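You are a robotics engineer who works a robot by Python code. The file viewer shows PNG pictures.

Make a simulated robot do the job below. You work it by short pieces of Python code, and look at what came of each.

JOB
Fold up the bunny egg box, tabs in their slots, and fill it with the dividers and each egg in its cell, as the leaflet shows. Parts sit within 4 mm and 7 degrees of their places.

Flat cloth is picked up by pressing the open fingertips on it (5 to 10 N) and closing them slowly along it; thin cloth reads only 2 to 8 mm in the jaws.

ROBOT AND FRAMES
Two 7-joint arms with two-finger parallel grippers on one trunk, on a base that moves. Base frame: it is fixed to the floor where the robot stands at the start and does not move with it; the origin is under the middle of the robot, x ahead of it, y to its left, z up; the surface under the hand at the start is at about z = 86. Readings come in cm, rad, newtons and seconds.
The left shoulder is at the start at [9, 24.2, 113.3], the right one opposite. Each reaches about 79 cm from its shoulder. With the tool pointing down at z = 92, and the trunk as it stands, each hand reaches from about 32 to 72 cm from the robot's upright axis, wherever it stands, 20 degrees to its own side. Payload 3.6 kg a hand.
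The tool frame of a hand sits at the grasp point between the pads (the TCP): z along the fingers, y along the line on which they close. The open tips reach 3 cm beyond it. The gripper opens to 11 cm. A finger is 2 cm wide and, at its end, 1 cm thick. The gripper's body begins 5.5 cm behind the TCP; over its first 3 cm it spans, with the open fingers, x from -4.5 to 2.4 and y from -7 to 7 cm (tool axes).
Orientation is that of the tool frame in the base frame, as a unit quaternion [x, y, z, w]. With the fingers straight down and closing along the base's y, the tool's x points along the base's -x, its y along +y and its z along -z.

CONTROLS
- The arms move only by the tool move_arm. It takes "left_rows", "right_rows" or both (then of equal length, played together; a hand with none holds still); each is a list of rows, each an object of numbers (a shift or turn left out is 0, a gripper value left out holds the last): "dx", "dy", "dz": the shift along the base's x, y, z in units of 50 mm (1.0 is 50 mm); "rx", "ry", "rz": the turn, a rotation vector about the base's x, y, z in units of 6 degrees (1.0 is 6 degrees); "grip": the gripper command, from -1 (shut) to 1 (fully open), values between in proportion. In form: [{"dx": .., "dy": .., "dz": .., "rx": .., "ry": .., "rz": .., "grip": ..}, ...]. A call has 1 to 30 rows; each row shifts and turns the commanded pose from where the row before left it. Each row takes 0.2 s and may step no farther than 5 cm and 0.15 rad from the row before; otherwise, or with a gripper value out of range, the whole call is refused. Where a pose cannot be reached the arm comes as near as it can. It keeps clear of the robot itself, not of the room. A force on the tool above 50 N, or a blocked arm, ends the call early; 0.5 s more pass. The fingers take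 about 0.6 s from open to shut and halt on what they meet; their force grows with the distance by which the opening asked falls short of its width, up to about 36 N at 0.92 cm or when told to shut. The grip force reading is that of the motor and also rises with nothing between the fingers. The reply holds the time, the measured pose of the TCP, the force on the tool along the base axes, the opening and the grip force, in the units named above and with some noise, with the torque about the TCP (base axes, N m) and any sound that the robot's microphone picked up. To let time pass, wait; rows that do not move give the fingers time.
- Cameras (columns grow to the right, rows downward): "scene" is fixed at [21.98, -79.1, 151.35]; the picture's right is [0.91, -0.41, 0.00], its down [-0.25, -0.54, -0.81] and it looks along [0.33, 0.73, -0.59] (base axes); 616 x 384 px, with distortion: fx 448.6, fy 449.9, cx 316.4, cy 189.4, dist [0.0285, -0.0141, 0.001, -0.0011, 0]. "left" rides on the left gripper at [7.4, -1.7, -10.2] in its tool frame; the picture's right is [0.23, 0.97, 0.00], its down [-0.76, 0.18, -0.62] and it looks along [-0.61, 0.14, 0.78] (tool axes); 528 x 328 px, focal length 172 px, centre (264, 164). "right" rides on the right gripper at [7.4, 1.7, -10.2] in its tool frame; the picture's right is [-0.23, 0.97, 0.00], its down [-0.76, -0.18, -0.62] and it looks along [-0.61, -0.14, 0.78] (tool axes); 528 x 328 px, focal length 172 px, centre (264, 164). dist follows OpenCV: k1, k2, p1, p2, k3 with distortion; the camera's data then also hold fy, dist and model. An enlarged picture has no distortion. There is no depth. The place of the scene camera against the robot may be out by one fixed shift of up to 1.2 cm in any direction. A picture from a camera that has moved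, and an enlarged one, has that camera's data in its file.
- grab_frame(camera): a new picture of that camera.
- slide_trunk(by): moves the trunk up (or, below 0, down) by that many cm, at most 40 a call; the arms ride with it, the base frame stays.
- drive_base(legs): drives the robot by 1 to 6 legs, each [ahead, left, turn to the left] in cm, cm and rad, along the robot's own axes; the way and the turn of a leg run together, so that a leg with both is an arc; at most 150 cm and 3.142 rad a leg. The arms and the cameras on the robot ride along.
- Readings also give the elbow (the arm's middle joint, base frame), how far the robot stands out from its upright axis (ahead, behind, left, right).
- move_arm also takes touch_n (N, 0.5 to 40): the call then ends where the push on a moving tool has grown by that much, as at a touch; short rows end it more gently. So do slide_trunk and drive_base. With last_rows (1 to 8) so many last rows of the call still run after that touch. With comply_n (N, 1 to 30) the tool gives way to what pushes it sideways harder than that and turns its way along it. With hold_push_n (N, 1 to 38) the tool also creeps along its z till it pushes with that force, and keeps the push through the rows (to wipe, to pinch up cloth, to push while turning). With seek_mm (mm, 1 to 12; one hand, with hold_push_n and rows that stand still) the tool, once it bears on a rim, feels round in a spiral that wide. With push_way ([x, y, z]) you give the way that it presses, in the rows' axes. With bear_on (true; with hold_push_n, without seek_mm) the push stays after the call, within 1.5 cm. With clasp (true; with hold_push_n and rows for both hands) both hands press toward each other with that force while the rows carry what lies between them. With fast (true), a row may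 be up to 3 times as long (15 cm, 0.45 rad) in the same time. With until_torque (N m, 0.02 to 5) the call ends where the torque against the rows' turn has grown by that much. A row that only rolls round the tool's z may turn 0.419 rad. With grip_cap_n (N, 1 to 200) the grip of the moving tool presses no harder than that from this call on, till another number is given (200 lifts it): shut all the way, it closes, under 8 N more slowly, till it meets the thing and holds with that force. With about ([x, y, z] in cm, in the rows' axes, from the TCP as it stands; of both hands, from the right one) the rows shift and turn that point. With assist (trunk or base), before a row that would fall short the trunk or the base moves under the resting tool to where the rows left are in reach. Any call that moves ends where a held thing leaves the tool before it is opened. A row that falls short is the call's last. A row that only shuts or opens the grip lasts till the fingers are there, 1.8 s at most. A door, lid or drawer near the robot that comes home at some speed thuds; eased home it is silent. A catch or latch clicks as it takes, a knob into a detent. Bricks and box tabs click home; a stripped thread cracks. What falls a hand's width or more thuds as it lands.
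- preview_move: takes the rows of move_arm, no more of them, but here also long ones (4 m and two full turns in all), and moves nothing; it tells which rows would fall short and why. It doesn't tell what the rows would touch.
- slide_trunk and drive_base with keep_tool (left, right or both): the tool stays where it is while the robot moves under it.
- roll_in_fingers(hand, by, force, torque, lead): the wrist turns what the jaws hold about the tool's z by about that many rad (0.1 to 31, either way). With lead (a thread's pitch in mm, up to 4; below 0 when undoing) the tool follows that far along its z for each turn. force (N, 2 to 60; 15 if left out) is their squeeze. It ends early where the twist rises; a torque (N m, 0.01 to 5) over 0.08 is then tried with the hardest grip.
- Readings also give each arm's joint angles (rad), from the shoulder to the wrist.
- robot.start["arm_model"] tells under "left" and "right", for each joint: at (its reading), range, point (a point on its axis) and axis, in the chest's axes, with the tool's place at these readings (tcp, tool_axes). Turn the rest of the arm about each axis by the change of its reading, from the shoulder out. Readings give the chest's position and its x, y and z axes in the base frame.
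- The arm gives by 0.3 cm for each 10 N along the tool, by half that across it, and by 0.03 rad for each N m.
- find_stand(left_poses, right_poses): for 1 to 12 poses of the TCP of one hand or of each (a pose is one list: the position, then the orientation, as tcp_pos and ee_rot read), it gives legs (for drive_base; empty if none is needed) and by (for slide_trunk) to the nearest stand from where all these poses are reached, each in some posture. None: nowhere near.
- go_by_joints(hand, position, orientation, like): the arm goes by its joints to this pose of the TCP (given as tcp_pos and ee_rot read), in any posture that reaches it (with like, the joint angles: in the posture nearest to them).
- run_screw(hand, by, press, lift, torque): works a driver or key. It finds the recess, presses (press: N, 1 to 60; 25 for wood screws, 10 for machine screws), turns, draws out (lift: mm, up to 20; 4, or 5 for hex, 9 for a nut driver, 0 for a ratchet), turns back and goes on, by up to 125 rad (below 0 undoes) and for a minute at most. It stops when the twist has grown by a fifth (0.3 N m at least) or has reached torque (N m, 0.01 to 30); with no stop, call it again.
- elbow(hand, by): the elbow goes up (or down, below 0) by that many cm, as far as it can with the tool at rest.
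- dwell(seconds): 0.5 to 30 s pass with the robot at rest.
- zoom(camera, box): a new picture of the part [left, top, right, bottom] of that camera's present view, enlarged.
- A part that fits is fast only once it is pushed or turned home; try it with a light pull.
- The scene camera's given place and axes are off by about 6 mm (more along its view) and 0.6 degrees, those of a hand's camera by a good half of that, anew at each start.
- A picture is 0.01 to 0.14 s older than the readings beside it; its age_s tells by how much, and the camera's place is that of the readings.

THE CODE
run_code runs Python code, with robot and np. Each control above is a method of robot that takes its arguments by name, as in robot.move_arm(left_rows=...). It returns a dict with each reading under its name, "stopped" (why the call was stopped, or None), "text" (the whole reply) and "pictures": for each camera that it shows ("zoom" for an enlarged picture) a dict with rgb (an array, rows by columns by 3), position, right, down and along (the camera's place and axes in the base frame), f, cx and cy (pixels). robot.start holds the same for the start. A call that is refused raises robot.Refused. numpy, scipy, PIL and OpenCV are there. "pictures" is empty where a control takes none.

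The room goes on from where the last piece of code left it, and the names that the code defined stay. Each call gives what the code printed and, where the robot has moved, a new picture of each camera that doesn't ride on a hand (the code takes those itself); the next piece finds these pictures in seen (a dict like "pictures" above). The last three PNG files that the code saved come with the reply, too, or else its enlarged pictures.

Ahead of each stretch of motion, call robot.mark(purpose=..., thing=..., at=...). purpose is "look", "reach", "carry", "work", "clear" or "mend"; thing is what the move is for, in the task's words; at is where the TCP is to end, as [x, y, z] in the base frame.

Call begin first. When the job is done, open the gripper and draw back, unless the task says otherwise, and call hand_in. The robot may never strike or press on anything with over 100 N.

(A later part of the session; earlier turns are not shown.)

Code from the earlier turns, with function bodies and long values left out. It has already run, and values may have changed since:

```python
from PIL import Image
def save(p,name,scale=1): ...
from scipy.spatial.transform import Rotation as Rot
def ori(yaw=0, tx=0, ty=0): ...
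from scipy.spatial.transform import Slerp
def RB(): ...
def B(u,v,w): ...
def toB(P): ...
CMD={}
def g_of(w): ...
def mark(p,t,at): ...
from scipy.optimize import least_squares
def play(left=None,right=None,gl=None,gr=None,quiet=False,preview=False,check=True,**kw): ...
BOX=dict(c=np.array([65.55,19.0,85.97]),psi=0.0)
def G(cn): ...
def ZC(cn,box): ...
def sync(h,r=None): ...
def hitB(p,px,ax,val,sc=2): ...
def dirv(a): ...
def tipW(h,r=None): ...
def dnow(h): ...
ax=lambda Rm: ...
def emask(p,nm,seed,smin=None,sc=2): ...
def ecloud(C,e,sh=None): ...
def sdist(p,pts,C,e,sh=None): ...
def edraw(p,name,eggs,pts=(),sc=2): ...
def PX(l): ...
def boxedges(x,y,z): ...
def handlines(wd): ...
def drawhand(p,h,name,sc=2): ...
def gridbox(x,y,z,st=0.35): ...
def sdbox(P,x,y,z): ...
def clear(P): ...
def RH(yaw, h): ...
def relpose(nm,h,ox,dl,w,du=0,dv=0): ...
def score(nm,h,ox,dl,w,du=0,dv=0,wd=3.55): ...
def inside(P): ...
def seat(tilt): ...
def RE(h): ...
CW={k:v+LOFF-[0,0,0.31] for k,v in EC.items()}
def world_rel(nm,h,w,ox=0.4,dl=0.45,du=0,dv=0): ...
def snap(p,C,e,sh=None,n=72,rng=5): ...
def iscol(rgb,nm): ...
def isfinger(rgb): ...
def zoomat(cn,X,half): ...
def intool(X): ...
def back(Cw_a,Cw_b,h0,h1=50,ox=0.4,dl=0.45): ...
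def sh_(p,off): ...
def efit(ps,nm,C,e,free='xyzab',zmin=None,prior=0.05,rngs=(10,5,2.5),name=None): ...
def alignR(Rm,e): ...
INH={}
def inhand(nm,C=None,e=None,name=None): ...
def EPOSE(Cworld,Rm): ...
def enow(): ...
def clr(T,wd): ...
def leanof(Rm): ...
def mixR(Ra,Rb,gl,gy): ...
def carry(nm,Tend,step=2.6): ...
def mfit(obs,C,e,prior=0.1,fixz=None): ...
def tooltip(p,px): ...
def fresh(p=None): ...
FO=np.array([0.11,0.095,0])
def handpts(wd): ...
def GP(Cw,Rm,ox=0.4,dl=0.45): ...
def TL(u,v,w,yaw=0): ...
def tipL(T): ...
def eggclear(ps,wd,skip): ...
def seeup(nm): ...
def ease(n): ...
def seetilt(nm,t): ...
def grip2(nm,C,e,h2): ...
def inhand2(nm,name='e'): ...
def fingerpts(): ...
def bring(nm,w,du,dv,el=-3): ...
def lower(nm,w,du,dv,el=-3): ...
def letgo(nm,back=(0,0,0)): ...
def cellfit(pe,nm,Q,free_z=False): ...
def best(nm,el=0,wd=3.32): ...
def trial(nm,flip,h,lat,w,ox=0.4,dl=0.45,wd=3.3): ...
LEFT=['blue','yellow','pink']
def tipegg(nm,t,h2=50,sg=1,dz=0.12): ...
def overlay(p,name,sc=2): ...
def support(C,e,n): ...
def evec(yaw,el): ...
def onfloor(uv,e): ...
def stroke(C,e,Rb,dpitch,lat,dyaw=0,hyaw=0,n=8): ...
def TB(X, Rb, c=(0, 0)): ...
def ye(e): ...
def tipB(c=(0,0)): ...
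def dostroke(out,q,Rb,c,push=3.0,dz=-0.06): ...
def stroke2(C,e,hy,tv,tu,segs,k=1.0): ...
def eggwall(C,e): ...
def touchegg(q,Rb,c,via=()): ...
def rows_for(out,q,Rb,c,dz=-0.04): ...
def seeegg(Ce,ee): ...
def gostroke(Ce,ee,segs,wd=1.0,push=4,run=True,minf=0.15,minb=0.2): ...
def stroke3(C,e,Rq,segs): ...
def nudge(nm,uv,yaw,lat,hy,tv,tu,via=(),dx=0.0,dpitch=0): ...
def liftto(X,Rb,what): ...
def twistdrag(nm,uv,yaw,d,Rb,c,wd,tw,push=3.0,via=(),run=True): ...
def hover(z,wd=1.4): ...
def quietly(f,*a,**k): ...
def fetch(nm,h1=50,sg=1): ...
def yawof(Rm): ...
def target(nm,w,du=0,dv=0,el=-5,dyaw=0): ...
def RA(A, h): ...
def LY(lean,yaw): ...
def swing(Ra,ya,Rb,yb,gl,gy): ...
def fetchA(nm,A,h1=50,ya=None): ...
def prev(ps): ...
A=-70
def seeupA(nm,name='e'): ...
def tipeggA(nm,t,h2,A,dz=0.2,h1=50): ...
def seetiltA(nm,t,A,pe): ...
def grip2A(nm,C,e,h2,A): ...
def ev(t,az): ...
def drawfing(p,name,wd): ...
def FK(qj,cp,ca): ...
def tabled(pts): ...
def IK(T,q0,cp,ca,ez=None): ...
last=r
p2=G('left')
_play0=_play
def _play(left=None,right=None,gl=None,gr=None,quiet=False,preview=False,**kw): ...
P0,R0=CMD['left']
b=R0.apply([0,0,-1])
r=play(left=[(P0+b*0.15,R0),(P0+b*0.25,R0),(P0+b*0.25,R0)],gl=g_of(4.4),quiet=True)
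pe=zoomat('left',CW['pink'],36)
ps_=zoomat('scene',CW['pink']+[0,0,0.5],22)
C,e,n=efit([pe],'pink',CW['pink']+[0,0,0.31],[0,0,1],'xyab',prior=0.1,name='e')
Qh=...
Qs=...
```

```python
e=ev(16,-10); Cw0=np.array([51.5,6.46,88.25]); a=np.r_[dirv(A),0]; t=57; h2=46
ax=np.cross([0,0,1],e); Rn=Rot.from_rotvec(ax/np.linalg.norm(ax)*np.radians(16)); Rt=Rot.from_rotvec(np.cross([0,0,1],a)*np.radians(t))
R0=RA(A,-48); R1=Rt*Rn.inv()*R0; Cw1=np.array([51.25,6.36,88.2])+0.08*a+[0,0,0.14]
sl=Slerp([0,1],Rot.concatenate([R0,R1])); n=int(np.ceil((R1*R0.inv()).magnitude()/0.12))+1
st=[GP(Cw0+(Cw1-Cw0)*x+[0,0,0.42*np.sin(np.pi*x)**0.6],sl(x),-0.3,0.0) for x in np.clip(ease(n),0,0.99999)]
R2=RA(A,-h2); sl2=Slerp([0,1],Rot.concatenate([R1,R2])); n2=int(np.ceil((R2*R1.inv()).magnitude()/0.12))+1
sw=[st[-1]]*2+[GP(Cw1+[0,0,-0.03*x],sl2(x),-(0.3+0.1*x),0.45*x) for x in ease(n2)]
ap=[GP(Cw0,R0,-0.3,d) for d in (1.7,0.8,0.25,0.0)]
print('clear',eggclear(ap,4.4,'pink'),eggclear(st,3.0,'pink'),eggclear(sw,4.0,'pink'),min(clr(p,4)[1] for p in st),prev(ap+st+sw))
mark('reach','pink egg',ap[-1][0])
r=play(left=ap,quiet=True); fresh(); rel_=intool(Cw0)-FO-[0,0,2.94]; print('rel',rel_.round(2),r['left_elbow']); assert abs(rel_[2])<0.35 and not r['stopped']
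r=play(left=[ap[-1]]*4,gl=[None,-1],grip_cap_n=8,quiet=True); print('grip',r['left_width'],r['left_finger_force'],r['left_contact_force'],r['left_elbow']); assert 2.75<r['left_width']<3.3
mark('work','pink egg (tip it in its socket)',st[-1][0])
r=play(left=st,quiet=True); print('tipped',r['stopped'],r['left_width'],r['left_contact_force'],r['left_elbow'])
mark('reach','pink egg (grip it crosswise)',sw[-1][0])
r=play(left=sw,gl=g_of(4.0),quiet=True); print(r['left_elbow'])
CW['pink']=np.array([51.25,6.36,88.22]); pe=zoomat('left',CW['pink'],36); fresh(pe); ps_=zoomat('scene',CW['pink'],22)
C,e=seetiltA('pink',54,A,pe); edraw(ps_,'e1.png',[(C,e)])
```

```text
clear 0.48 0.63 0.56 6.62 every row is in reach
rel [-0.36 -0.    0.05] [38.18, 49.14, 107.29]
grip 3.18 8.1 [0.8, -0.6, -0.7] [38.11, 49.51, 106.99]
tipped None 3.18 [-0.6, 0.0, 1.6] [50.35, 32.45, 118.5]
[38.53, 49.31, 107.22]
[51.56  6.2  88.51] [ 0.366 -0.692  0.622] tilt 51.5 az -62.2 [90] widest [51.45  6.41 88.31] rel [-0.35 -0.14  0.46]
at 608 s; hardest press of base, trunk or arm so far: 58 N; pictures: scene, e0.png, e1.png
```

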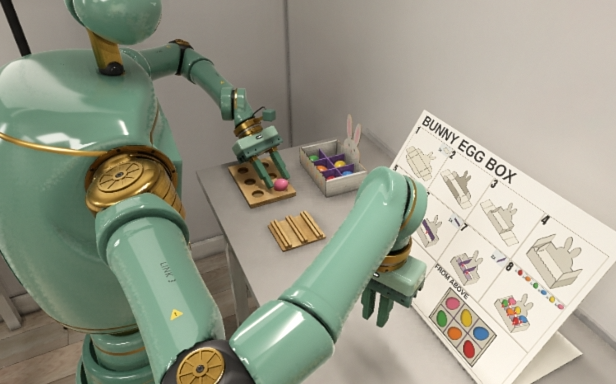

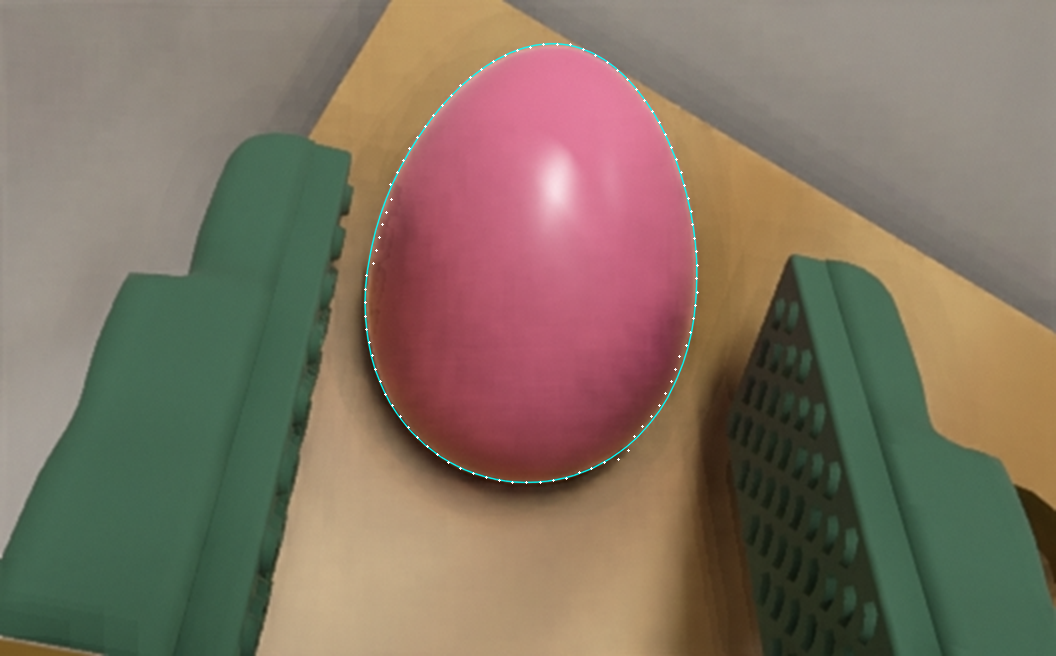

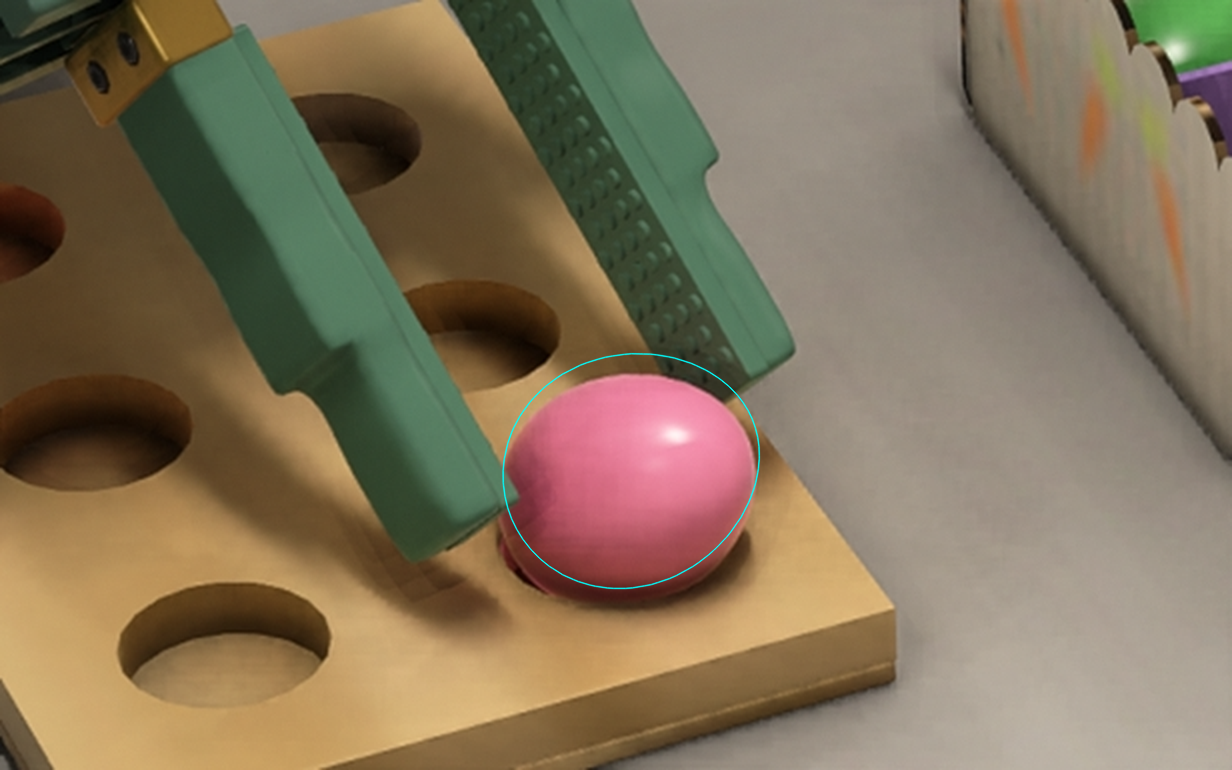

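```python
Qh=[(550,44),(615,66),(670,135),(696,240),(690,335),(650,418),(595,468),(528,483),(455,465),(395,412),(366,315),(380,215),(425,130),(485,68)]
Qs=[(635,374),(690,384),(735,415),(756,470),(742,530),(695,582),(630,601),(570,591),(520,552),(505,470),(528,422),(575,387)]
for obs in ([(pe,Qh)],[(ps_,Qs)],[(pe,Qh),(ps_,Qs)]):
    C2,e2,err=mfit(obs,C,e,0.05); print(C2.round(2),e2.round(2),'tilt',np.degrees(np.arccos(e2[2])).round(1),'az',np.degrees(np.arctan2(e2[1],e2[0])).round(1),(C2-0.31*e2).round(2),err)
```

```text
[51.55  6.21 88.54] [ 0.34 -0.69  0.63] tilt 50.7 az -63.8 [51.45  6.42 88.34] 0.022
[51.63  6.45 88.  ] [ 0.32 -0.74  0.58] tilt 54.3 az -66.4 [51.53  6.68 87.82] 0.034
[51.54  6.1  88.26] [ 0.34 -0.75  0.56] tilt 55.8 az -65.6 [51.43  6.34 88.09] 0.058
at 608 s; hardest press of base, trunk or arm so far: 58 N; pictures: none, as the robot has not moved
```

```python
e=ev(54,-64); C=np.array([51.45,6.39,88.25])+0.31*e
grip2A('pink',C,e,45,-66); print(enow(),last['left_elbow'])
ps_=zoomat('scene',CW['pink']+[0,0,1.5],22); P,Rm=CMD['left']; edraw(ps_,'e1.png',[(P+Rm.apply(INH['c']),Rm.apply(INH['e']))])
```

```text
grip 2.95 5.5 [-0.2, -1.2, 1.5]
planned [0.07 0.09 3.41] [ 0.988 -0.     0.156]
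in hand [-0.    0.04  3.28] [ 0.992 -0.02   0.124] [74] width 2.95
(array([-14.55,  -1.87,   4.05]), np.float64(-61.7), np.float64(37.6)) [38.95, 49.05, 108.17]
at 611 s; hardest press of base, trunk or arm so far: 58 N; pictures: scene, e0.png, e1.png
```

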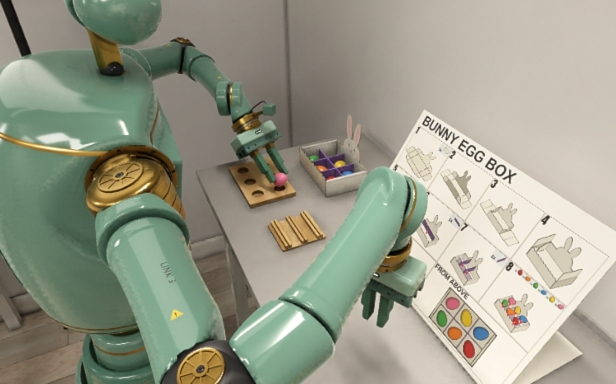

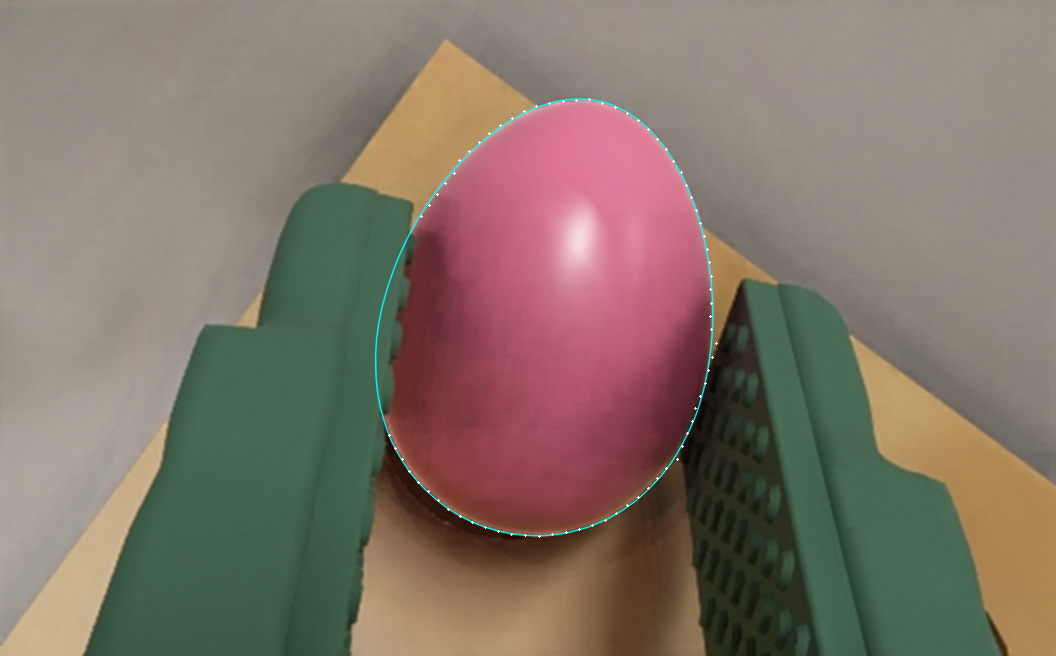

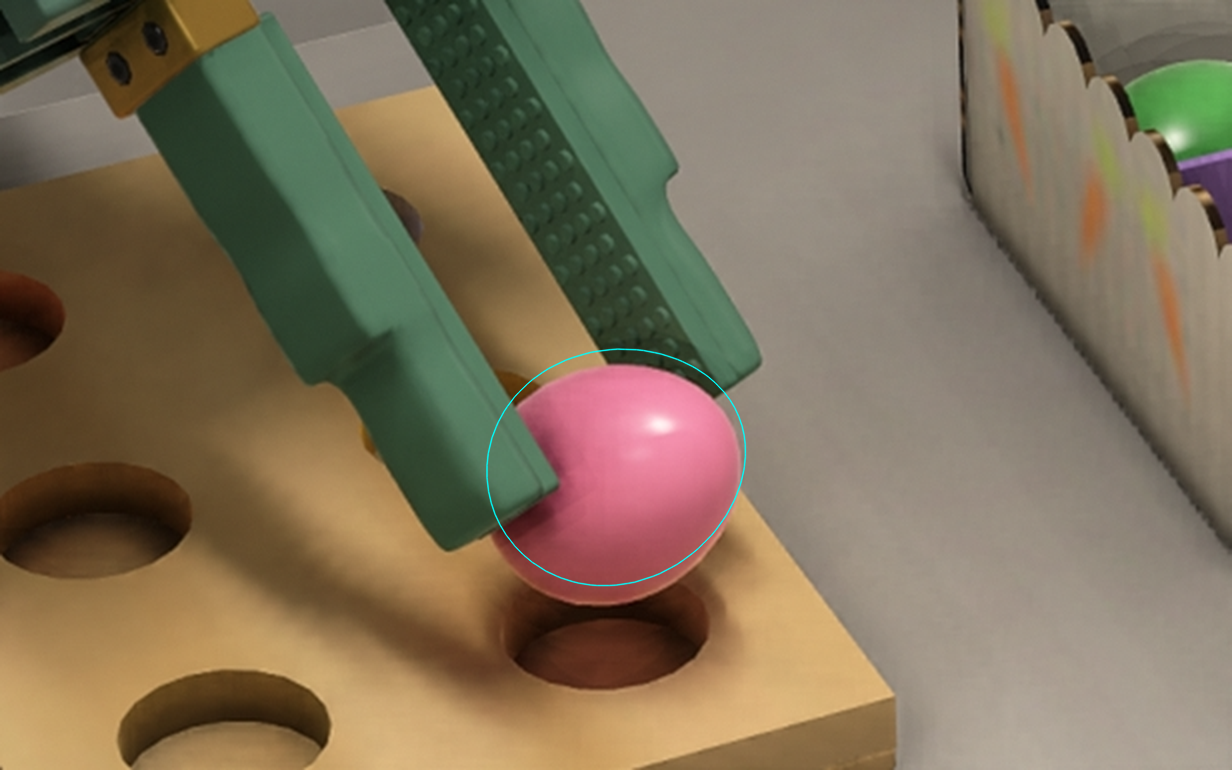

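```python
a_=np.radians(8.5); INH['e']=np.array([np.cos(a_),-0.015,np.sin(a_)]); INH['e']/=np.linalg.norm(INH['e']); INH['c']=np.array([0.01,0.05,3.34])
for el in (-3,):
  for du,dv in ((0,0),(-0.1,-0.1),(-0.2,-0.2)):
    for w in np.arange(3.3,5.0,0.05):
        Tt,h=target('pink',w,du,dv,el); c_,b=clr(Tt,3.32); c0=clr(Tt,2.95)[0]
        if c_['div']>=0.3 and c0['div']>0.25: print(el,du,dv,'w',round(w,2),'lean',round(h,1),c_,b); break
T,h=target('pink',6.15,-0.3,-0.15,-3); ps=carry('pink',T)
cl=[min(min(clr(p,3.0)[0].values()),clr(p,3.0)[1]) for p in ps]; print(len(ps),cl,prev(ps+[target('pink',3.9,-0.1,-0.1,-3)[0]]))
ce=[round(min(clear(toB(ecloud(p[0]+p[1].apply(INH['c']),p[1].apply(INH['e']))[::7])).values()),1) for p in ps]; print(ce)
x=np.array(last['left_joint angles']); ez=[]
for p in ps: x,err,pts=IK(p,x,last['chest position'],last['chest axes']); ez.append(int(pts[3][2]))
print('elbow z',ez)
if min(cl)>0.5 and min(ce)>0.8 and min(ez)>100:
    pb=bring('pink',3.95,-0.3,-0.15,el=-3); print(last['left_elbow'])
    pc=ZC('left',[170,50,370,175]); drawfing(pc,'pc.png',2.95); sb=ZC('scene',[305,120,365,180]); drawfing(sb,'sb.png',2.95); print(clr(CMD['left'],3.0))
```

```text
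-3 0 0 w 3.9 lean -5.5 {'div': 0.31, 'front': 5.05, 'end': 0.02, 'bunny': -0.07} 1.29
-3 -0.1 -0.1 w 3.9 lean -5.5 {'div': 0.3, 'front': 4.95, 'end': 0.11, 'bunny': 0.03} 1.29
-3 -0.2 -0.2 w 3.9 lean -5.5 {'div': 0.3, 'front': 4.85, 'end': 0.2, 'bunny': 0.13} 1.28
12 [6.0, 5.58, 4.99, 3.84, 3.09, 3.17, 3.63, 3.75, 3.6, 2.77, 2.07, 1.59] every row is in reach
[7.0, 6.3, 5.5, 4.0, 2.7, 1.9, 2.0, 2.9, 3.3, 2.5, 1.5, 1.1]
elbow z [109, 110, 111, 113, 114, 115, 117, 117, 118, 118, 117, 117]
rows 12 clear 1.59 3.34
None 2.95 (array([2.38, 5.07, 6.21]), np.float64(-45.2), np.float64(-3.1))
[48.91, 37.13, 117.32]
({'div': 2.61, 'front': 5.26, 'end': 1.67, 'bunny': 1.58}, 1.89)
at 614 s; hardest press of base, trunk or arm so far: 58 N; pictures: scene, pb.png, pc.png, sb.png
```

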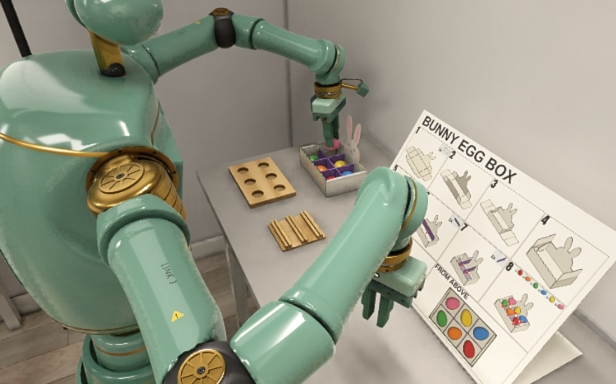

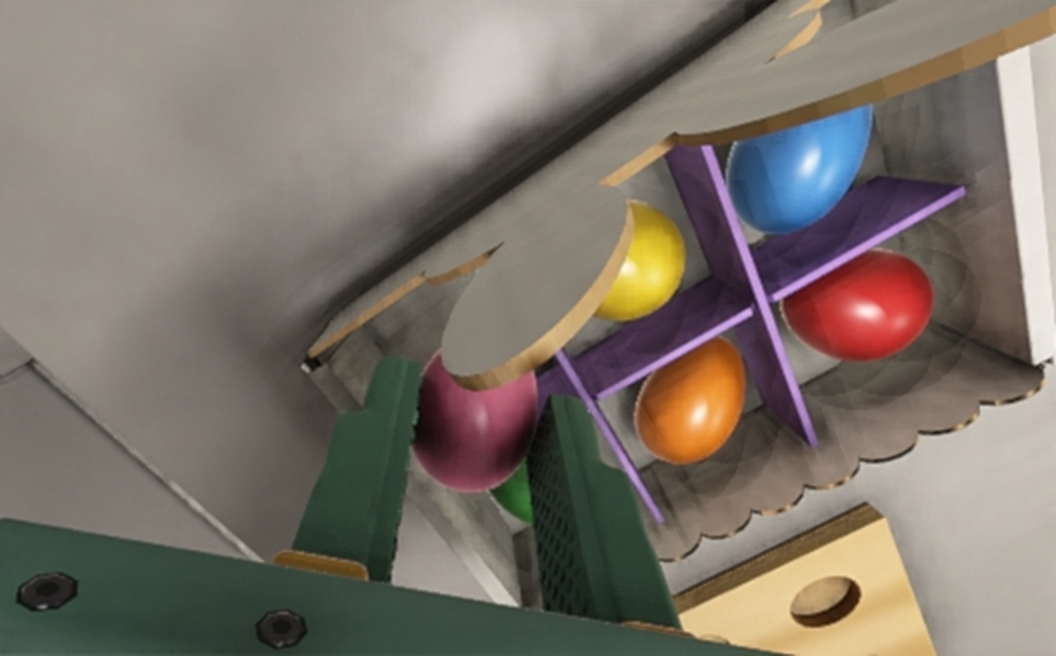

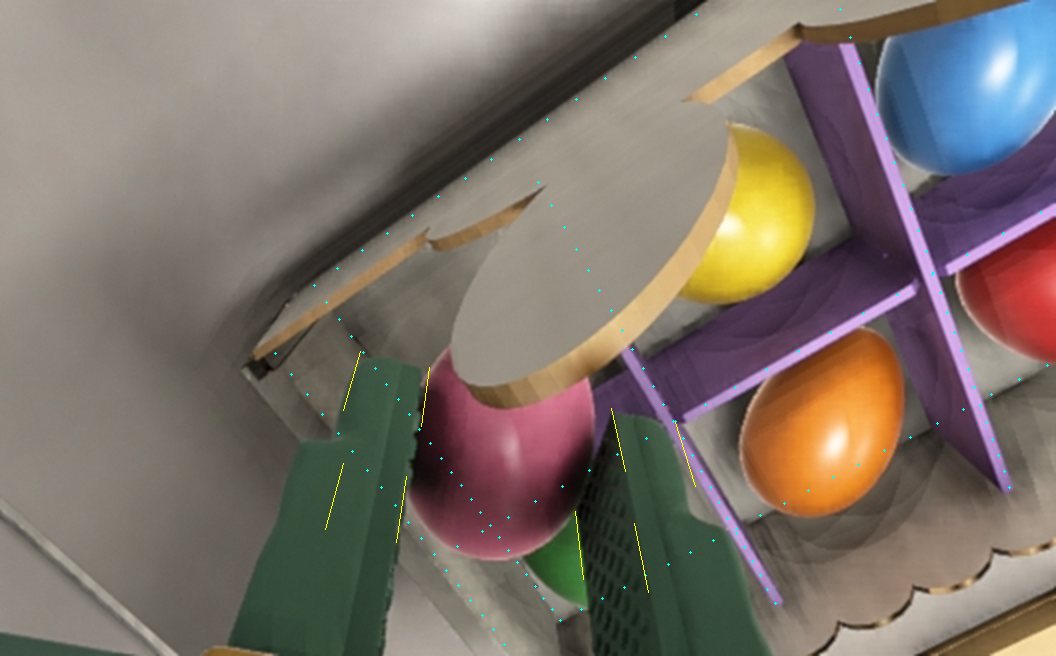

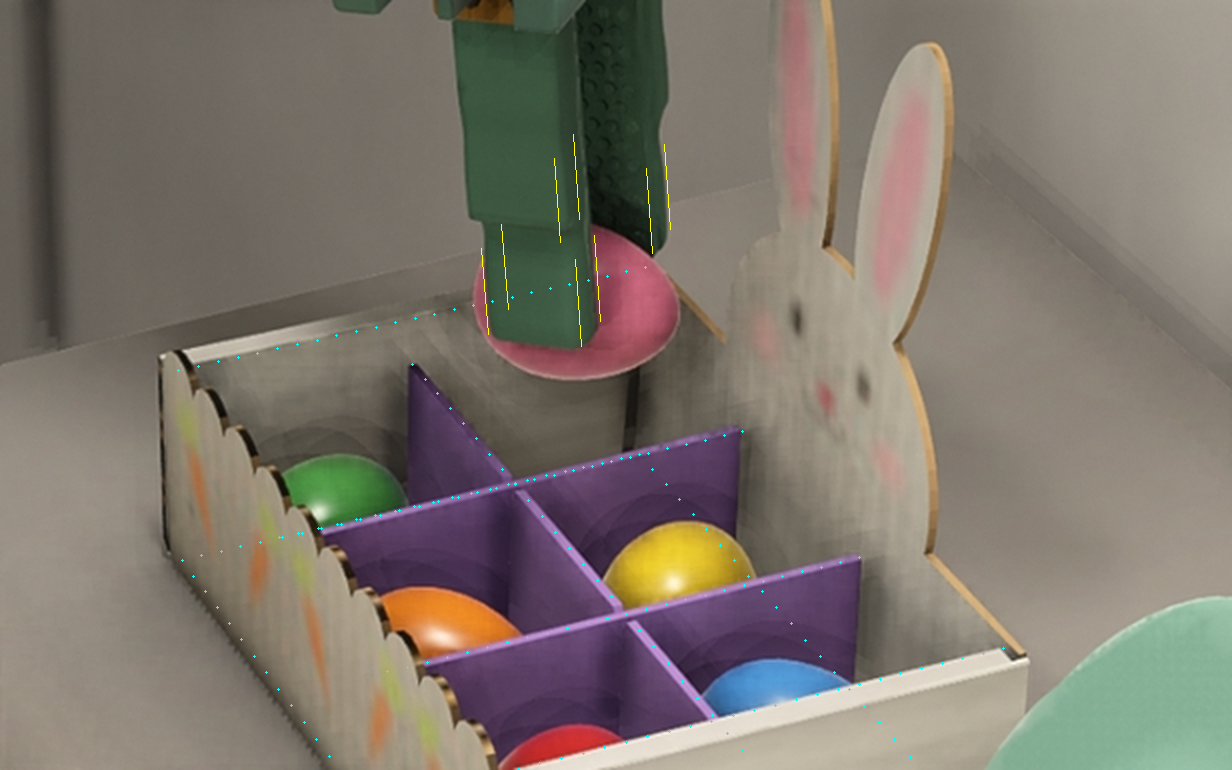

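```python
print(clr(target('pink',3.92,-0.17,-0.22,-3)[0],3.32))
r,pb=lower('pink',3.92,-0.17,-0.22,el=-3)
pc=ZC('left',[170,50,370,175]); drawfing(pc,'pc.png',2.95); sb=ZC('scene',[305,120,365,180]); drawfing(sb,'sb.png',2.95)
```

```text
({'div': 0.32, 'front': 4.89, 'end': 0.23, 'bunny': 0.1}, 1.25)
None [-0.04, 0.03, -0.5] (array([2.55, 4.98, 3.84]), np.float64(-44.7), np.float64(-2.7)) {'div': 0.24, 'front': 5.0, 'end': 0.42, 'bunny': 0.22} ({'div': 0.23, 'front': 4.88, 'end': 0.3, 'bunny': 0.09}, 1.23)
at 616 s; hardest press of base, trunk or arm so far: 58 N; pictures: scene, pc.png, sb.png
```

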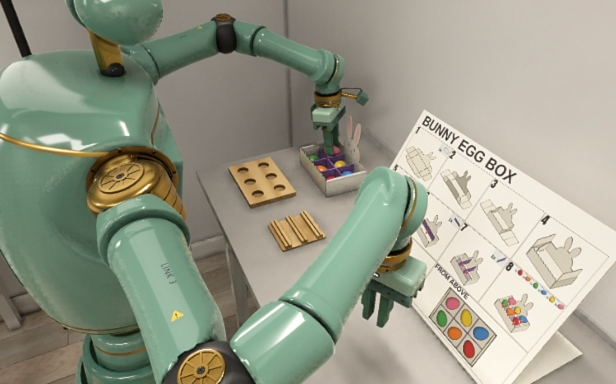

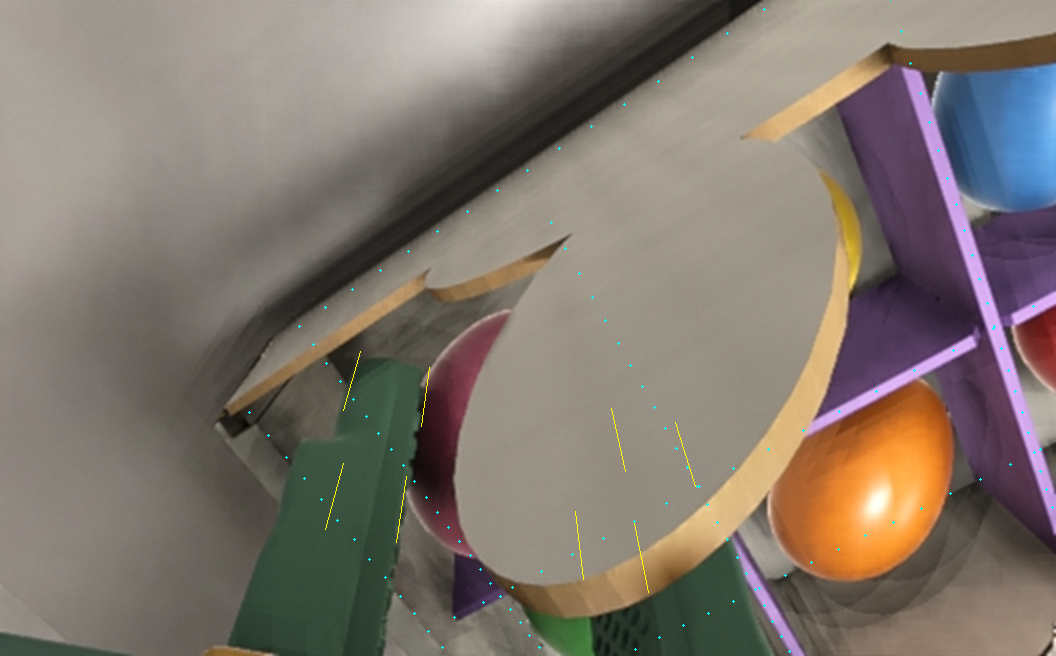

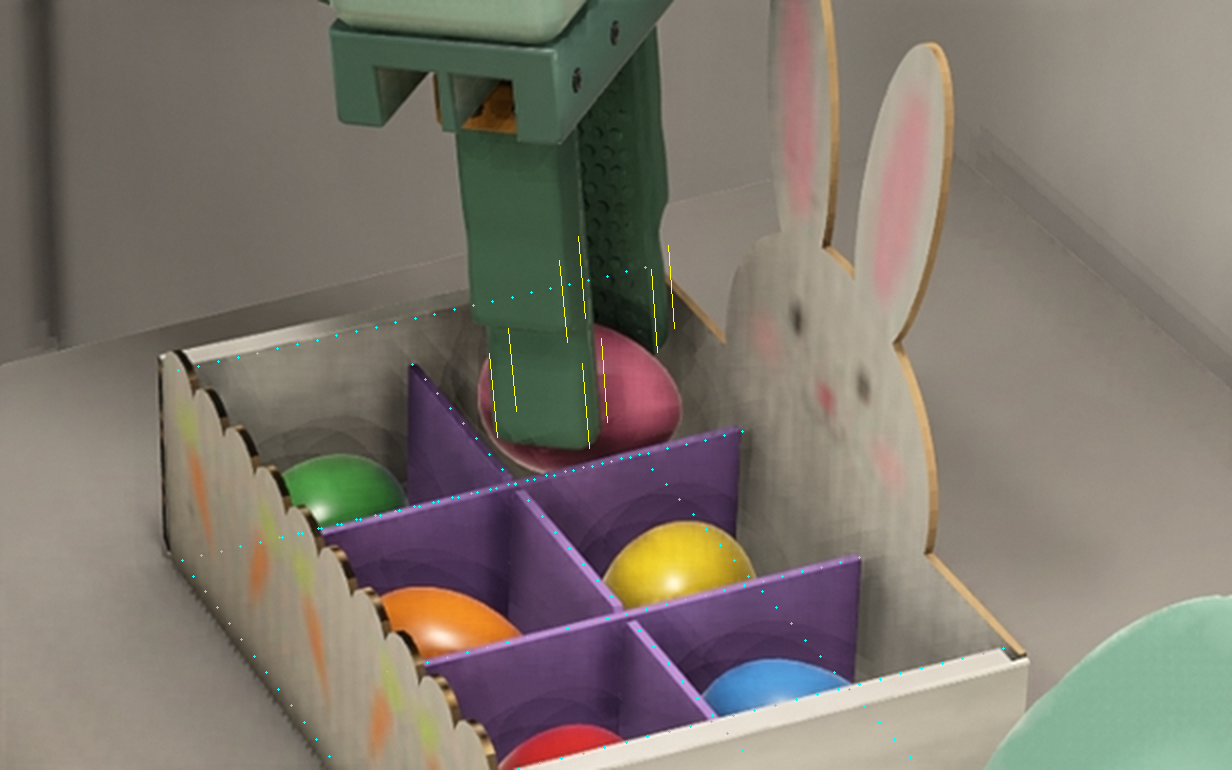

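```python
P,Rm=CMD['left']
ps=[(P,Rm)]*3+[(P+RB().apply(d),Rm) for d in ((-0.03,0,0.4),(-0.15,0,1.3),(-0.7,0.3,2.5),(-1.8,0.7,3.4),(-2.8,1.0,3.9),(-3.2,1.1,4.0))]
print([(min(clr(p,3.32)[0].values()),clr(p,3.32)[1]) for p in ps])
mark('clear','pink egg (let go)',ps[-1][0])
r=play(left=ps,gl=g_of(last['left_width']+0.37),quiet=True); print(r['left_width'],[l for l in r['text'].split('\n') if 'heard' in l]); LEFT.remove('pink')
pe=zoomat('left',B(2.7,5.28,1.75),36); fresh(pe); edraw(pe,'e0.png',[(B(2.7,5.28,1.76),RB().apply(evec(-45,-2)))])
pb=ZC('left',[150,10,420,178]); overlay(pb,'pb.png'); sb=ZC('scene',[305,135,365,195]); edraw(sb,'sb.png',[(B(2.7,5.28,1.76),RB().apply(evec(-45,-2)))])
```

```text
[(0.08, 1.23), (0.08, 1.23), (0.08, 1.23), (0.11, 1.25), (0.66, 1.44), (1.76, 2.49), (2.66, 3.84), (3.16, 4.88), (3.26, 5.24)]
3.35 []
at 618 s; hardest press of base, trunk or arm so far: 58 N; pictures: scene, e0.png, pb.png, sb.png
```

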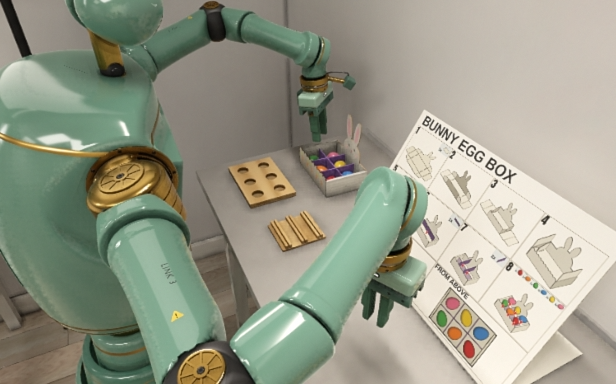

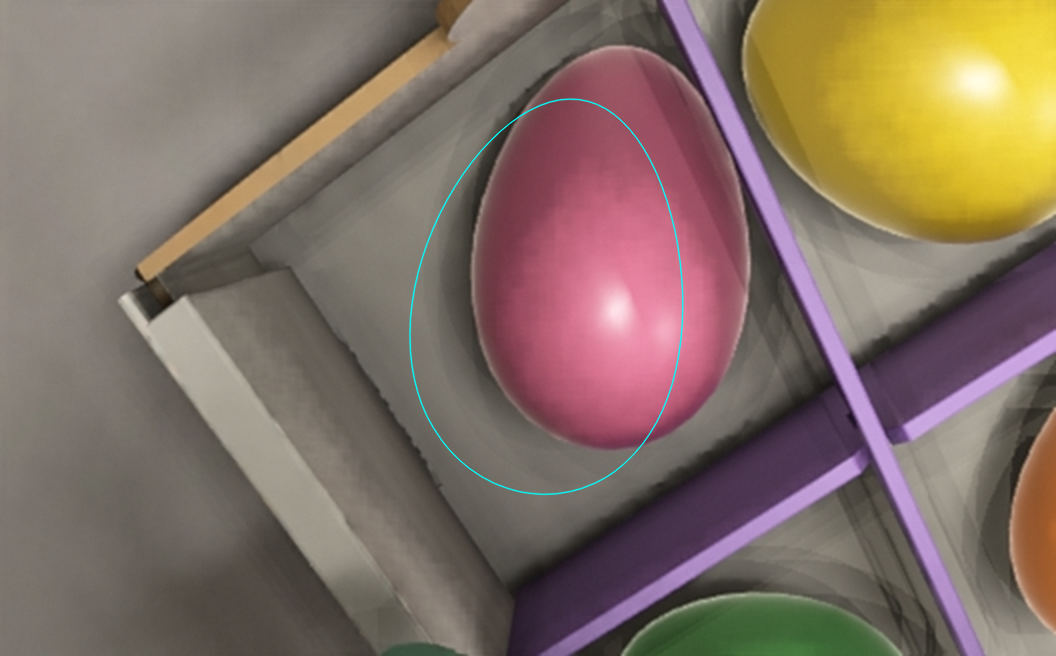

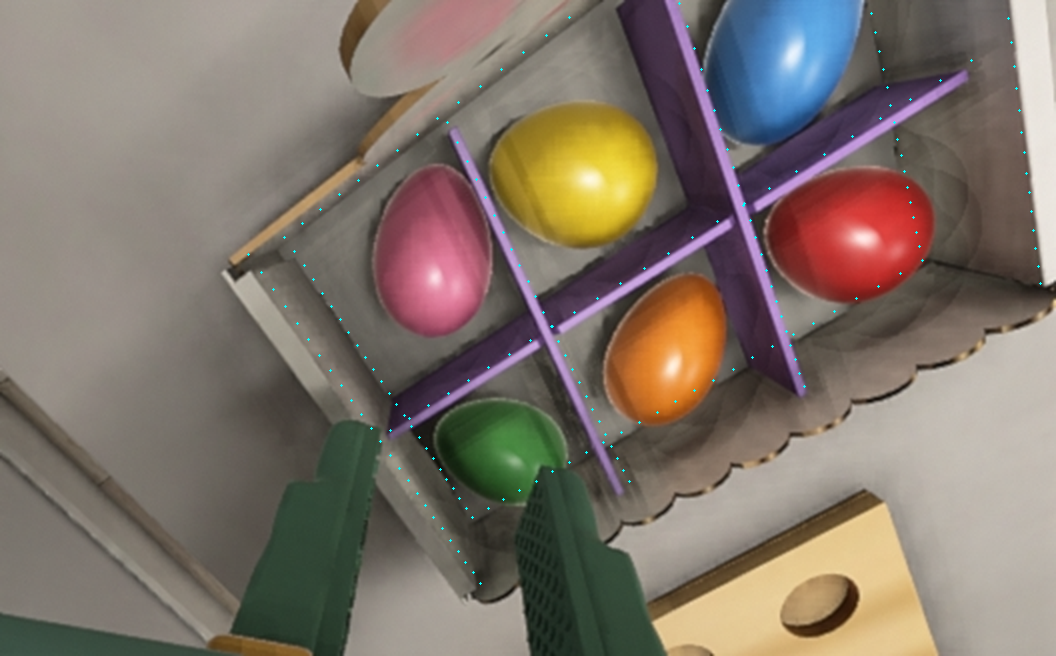

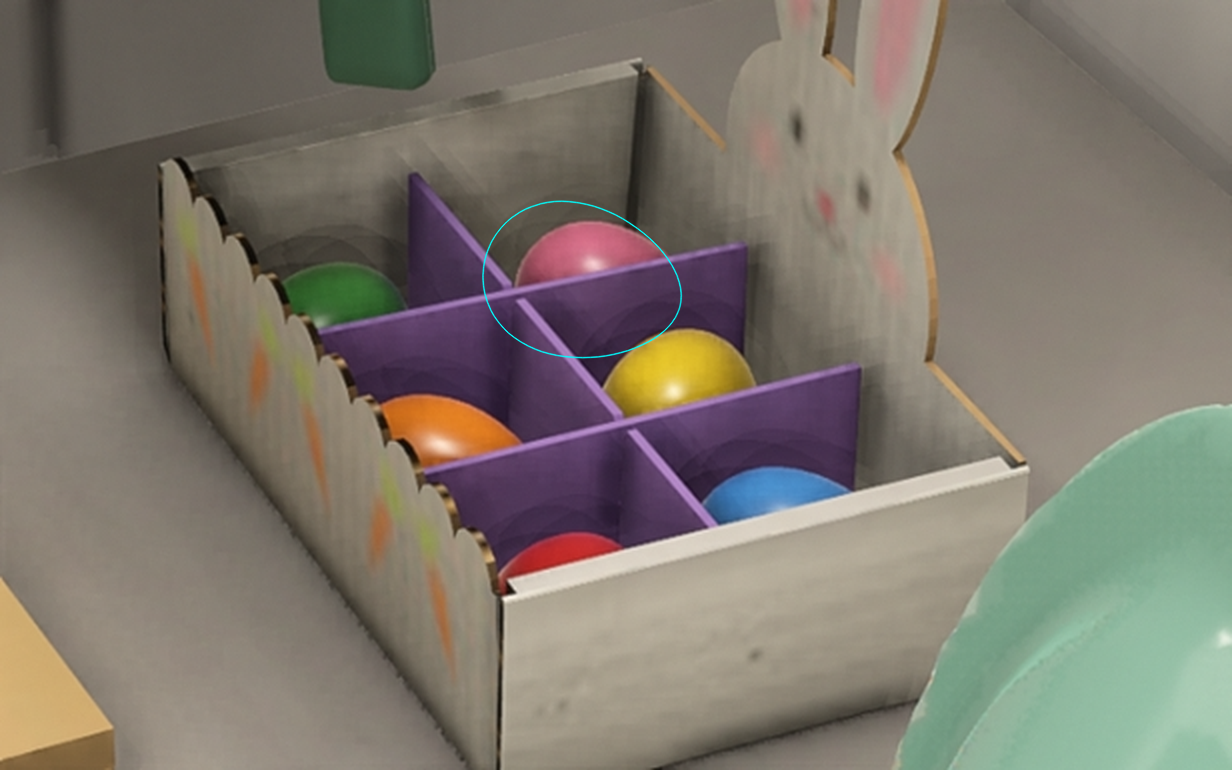

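```python
EP={'pink':(2.6,4.4,-50),'yellow':(2.55,0.26,49),'blue':(2.47,-5.2,-46),'orange':(-2.9,-0.1,-48),'green':(-2.95,5.5,42),'red':(-2.7,-5.35,46)}
def survey(names,draw=True):
    res={}
    for k in names:
        u,v,yaw=EP[k]; p=zoomat('left',B(u,v,1.75),36)
        C,e,n=efit([p],k,B(u,v,1.76),RB().apply(evec(yaw,-2)),'xya',prior=0.03,rngs=(12,6,2.5),name='s_'+k); res[k]=(toB(C),ye(RB().inv().apply(e))); print(k,toB(C).round(2),res[k][1],n)
    ims=[Image.open('s_%s0.png'%k).resize((528,328)) for k in names]; W_=Image.new('RGB',(528*3,328*((len(ims)+2)//3)))
    for i,im in enumerate(ims): W_.paste(im,(528*(i%3),328*(i//3)))
    W_.save('survey.png'); return res
S=survey(list(EP))
for nm_,px,w_ in (('corner back L',(279,250),0.16),('corner front L',(474,522),0.16),('corner front R',(927,260),0.16),('long L end',(391,433),3.77),('long R end',(967,75),3.77),('L short back',(453,128),3.77),('L short front',(619,493),3.77),('R short front',(802,393),3.77),('R short',(672,3),3.77)): print(nm_,hitB(pb,px,2,w_).round(2))
pw=ZC('left',[150,0,450,187]); overlay(pw,'pw.png')
```

```text
pink [2.75 4.37 1.76] (np.float64(-40.6), np.float64(-2.0)) [90]
yellow [2.38 0.36 1.76] (np.float64(48.2), np.float64(-2.0)) [90]
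blue [ 2.16 -5.13  1.76] (np.float64(-50.2), np.float64(-2.0)) [74]
orange [-3.02 -0.07  1.76] (np.float64(-48.8), np.float64(-2.0)) [90]
green [-3.02  5.6   1.76] (np.float64(41.6), np.float64(-2.0)) [87]
red [-2.8  -5.31  1.76] (np.float64(47.6), np.float64(-2.0)) [90]
corner back L [5.11 8.21 0.16]
corner front L [-5.51  7.9   0.16]
corner front R [-5.36 -7.98  0.16]
long L end [-0.22  7.72  3.77]
long R end [-0.35 -7.59  3.77]
L short back [4.84 2.54 3.77]
L short front [-5.39  3.01  3.77]
R short front [-5.37 -2.51  3.77]
R short [ 4.23 -2.47  3.77]
at 618 s; hardest press of base, trunk or arm so far: 58 N; pictures: s_red0.png, survey.png, pw.png
```

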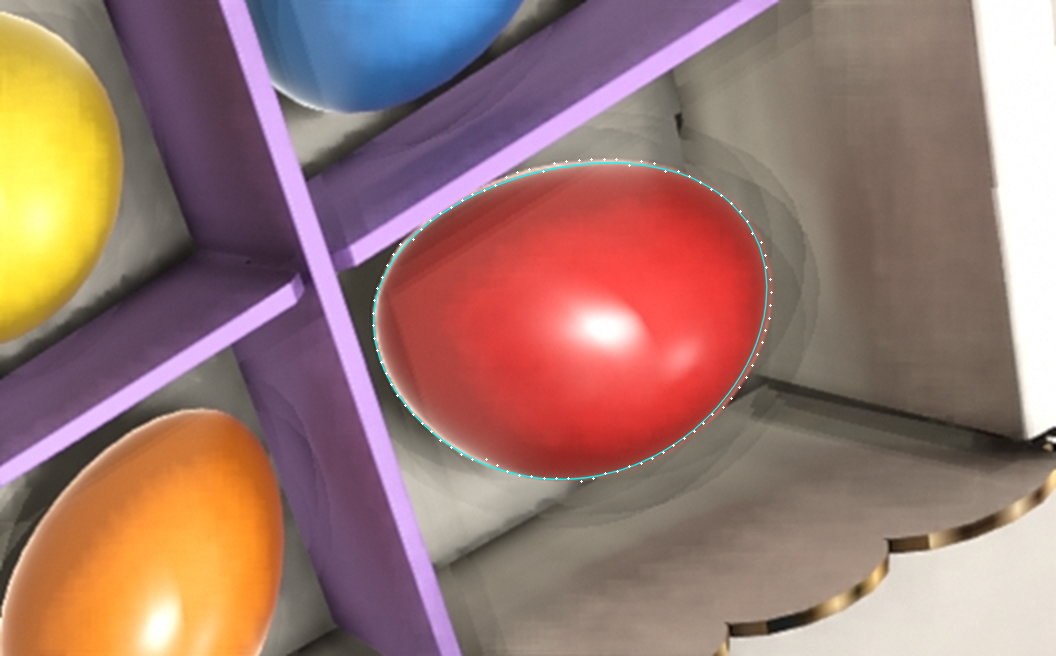

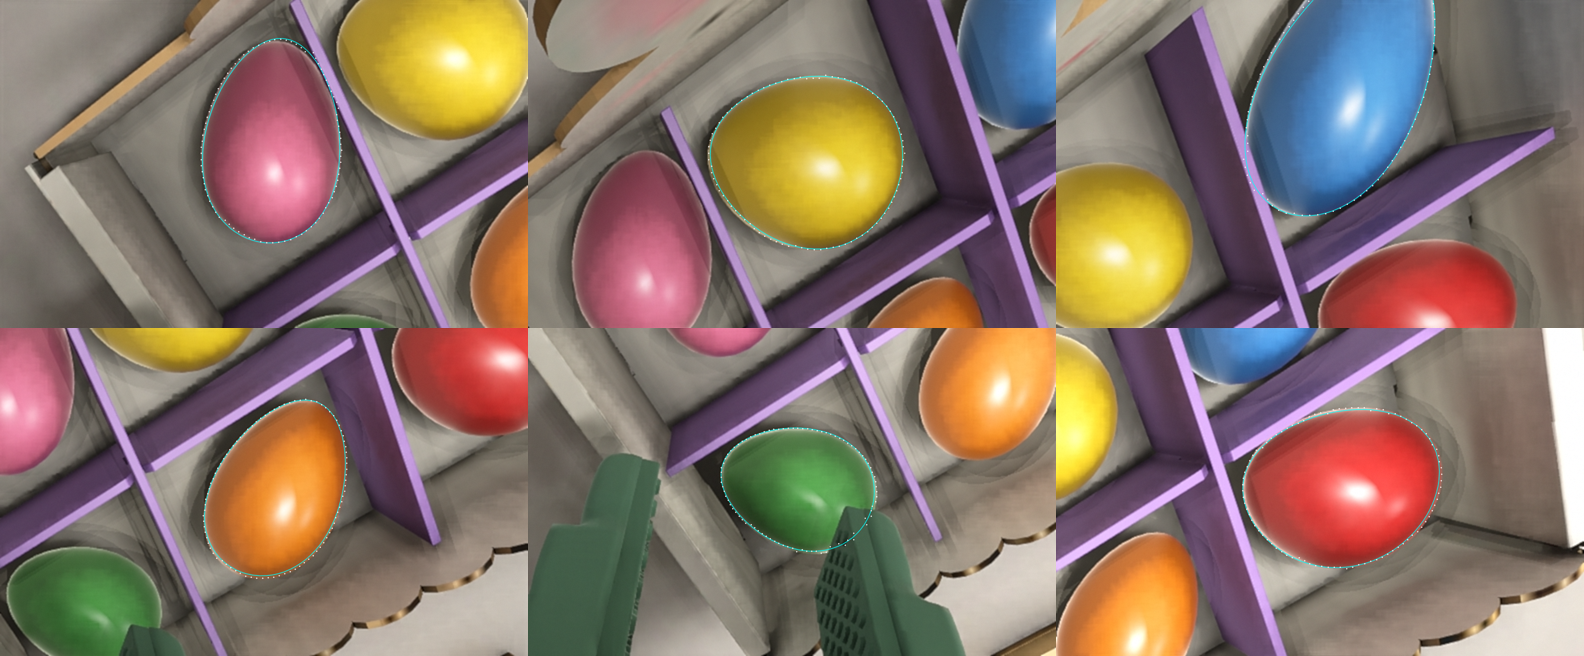

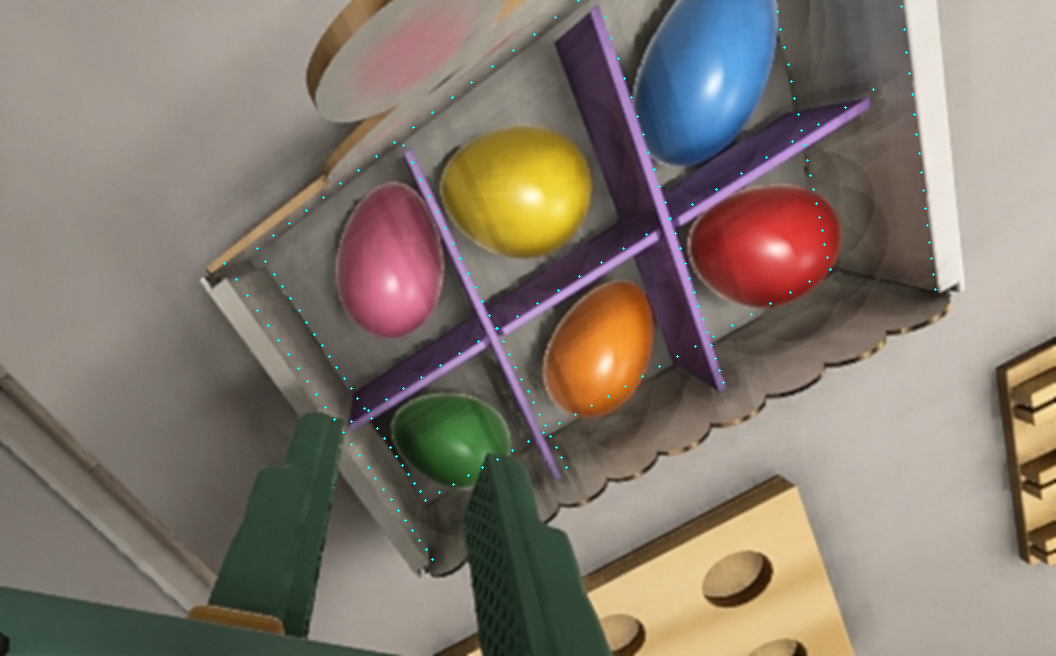

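```python
Qh=[(620,45),(670,62),(712,118),(740,195),(750,275),(735,355),(690,422),(615,450),(545,428),(492,362),(472,275),(485,190),(520,112),(570,60)]
Qs=[(517,283),(528,255),(555,231),(592,221),(630,228),(660,248)]
BOX['c']=B(-0.15,0.08,0)
for obs,fz in (([(pe,Qh)],None),([(pe,Qh)],87.72),([(pe,Qh),(sb,Qs)],87.72)):
  for el0 in (-2,-23):
    C2,e2,err=mfit(obs,B(2.9,4.3,1.76),RB().apply(evec(-41,el0)),0.01,fixz=fz); print(len(obs),fz,toB(C2).round(2),ye(RB().inv().apply(e2)),err)
for el0,nmx in ((-2,'a'),(-23,'b')):
    s=least_squares(lambda x:sdist(pe,PX(Qh),B(x[0],x[1],1.75),RB().apply(evec(x[2],el0))),[2.9,4.3,-41]); print(el0,s.x.round(2),np.abs(s.fun).max().round(3),'scene',sdist(sb,PX(Qs),B(s.x[0],s.x[1],1.75),RB().apply(evec(s.x[2],el0))).round(2))
```

```text
1 None [2.95 4.26 1.98] (np.float64(-35.6), np.float64(-22.4)) 0.032
1 None [2.95 4.26 1.98] (np.float64(-35.6), np.float64(-22.4)) 0.032
1 87.72 [2.89 4.3  1.75] (np.float64(-35.1), np.float64(7.4)) 0.048
1 87.72 [2.92 4.28 1.75] (np.float64(-35.4), np.float64(-17.1)) 0.035
2 87.72 [2.91 4.29 1.76] (np.float64(-35.7), np.float64(12.7)) 0.216
2 87.72 [2.97 4.24 1.73] (np.float64(-34.1), np.float64(-22.7)) 0.177
-2 [  2.89   4.3  -35.37] 0.059 scene [-0.28 -0.2  -0.07  0.06  0.09  0.01]
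-23 [  2.94   4.27 -35.47] 0.058 scene [-0.22 -0.22 -0.19 -0.08  0.03  0.05]
at 618 s; hardest press of base, trunk or arm so far: 58 N; pictures: none, as the robot has not moved
```

```python
ep=evec(-35.5,-22); Cp=onfloor(np.array([2.94,4.27]),ep); segs=[(0,0,23,4),(0,0.68,0,4)]
res=[]
for hy in (-180,-195,-210,-225):
  for tv in (-4,2,8):
    for tu in (-3,-7):
      q,out,off=stroke2(Cp,ep,hy,tv,tu,segs,k=0); c=-(off.max(0)+off.min(0))[:2]/2*0.75; Rb=ori(hy,tv,tu)
      cl=[clr(TB(q,Rb,c),0.1)]+[clr(TB(out[i][0],out[i][1],c),0.1) for i in (3,7)]; f=min(min(x[0].values()) for x in cl); b=min(x[1] for x in cl)
      res.append((min(f,0.5*b),f,b,hy,tv,tu,c.round(2),np.abs(c+off[:,:2]).max(0).round(2),out[-1][2].round(2)))
for x in sorted(res,key=lambda x:-x[0])[:12]: print(x)
```

```text
(0.41, 0.41, 1.33, -180, 2, -7, array([-0.24, -0.38]), array([0.4 , 0.63]), array([2.82, 5.2 , 1.77]))
(0.3, 0.39, 0.6, -180, 2, -3, array([-0.25, -0.39]), array([0.42, 0.64]), array([2.82, 5.2 , 1.77]))
(0.24, 0.24, 0.63, -180, 8, -3, array([-0.24, -0.38]), array([0.4 , 0.63]), array([2.82, 5.2 , 1.77]))
(0.23, 0.23, 1.38, -180, 8, -7, array([-0.23, -0.37]), array([0.38, 0.61]), array([2.82, 5.2 , 1.77]))
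(0.21, 0.21, 1.26, -180, -4, -7, array([-0.25, -0.39]), array([0.41, 0.64]), array([2.82, 5.2 , 1.77]))
(0.2, 0.2, 0.55, -180, -4, -3, array([-0.26, -0.4 ]), array([0.44, 0.66]), array([2.82, 5.2 , 1.77]))
(0.15, 0.15, 0.77, -195, 2, -3, array([-0.29, -0.35]), array([0.48, 0.58]), array([2.82, 5.2 , 1.77]))
(0.13, 0.13, 1.48, -195, 2, -7, array([-0.27, -0.34]), array([0.46, 0.56]), array([2.82, 5.2 , 1.77]))
(0.04, 0.04, 1.07, -195, 8, -3, array([-0.27, -0.34]), array([0.46, 0.57]), array([2.82, 5.2 , 1.77]))
(0.03, 0.03, 1.78, -195, 8, -7, array([-0.26, -0.33]), array([0.44, 0.55]), array([2.82, 5.2 , 1.77]))
(0.03, 0.03, 0.73, -210, 2, -3, array([-0.31, -0.28]), array([0.51, 0.47]), array([2.82, 5.2 , 1.77]))
(0.01, 0.01, 0.42, -225, 2, -3, array([-0.35, -0.15]), array([0.58, 0.38]), array([2.82, 5.2 , 1.77]))
at 618 s; hardest press of base, trunk or arm so far: 58 N; pictures: none, as the robot has not moved
```

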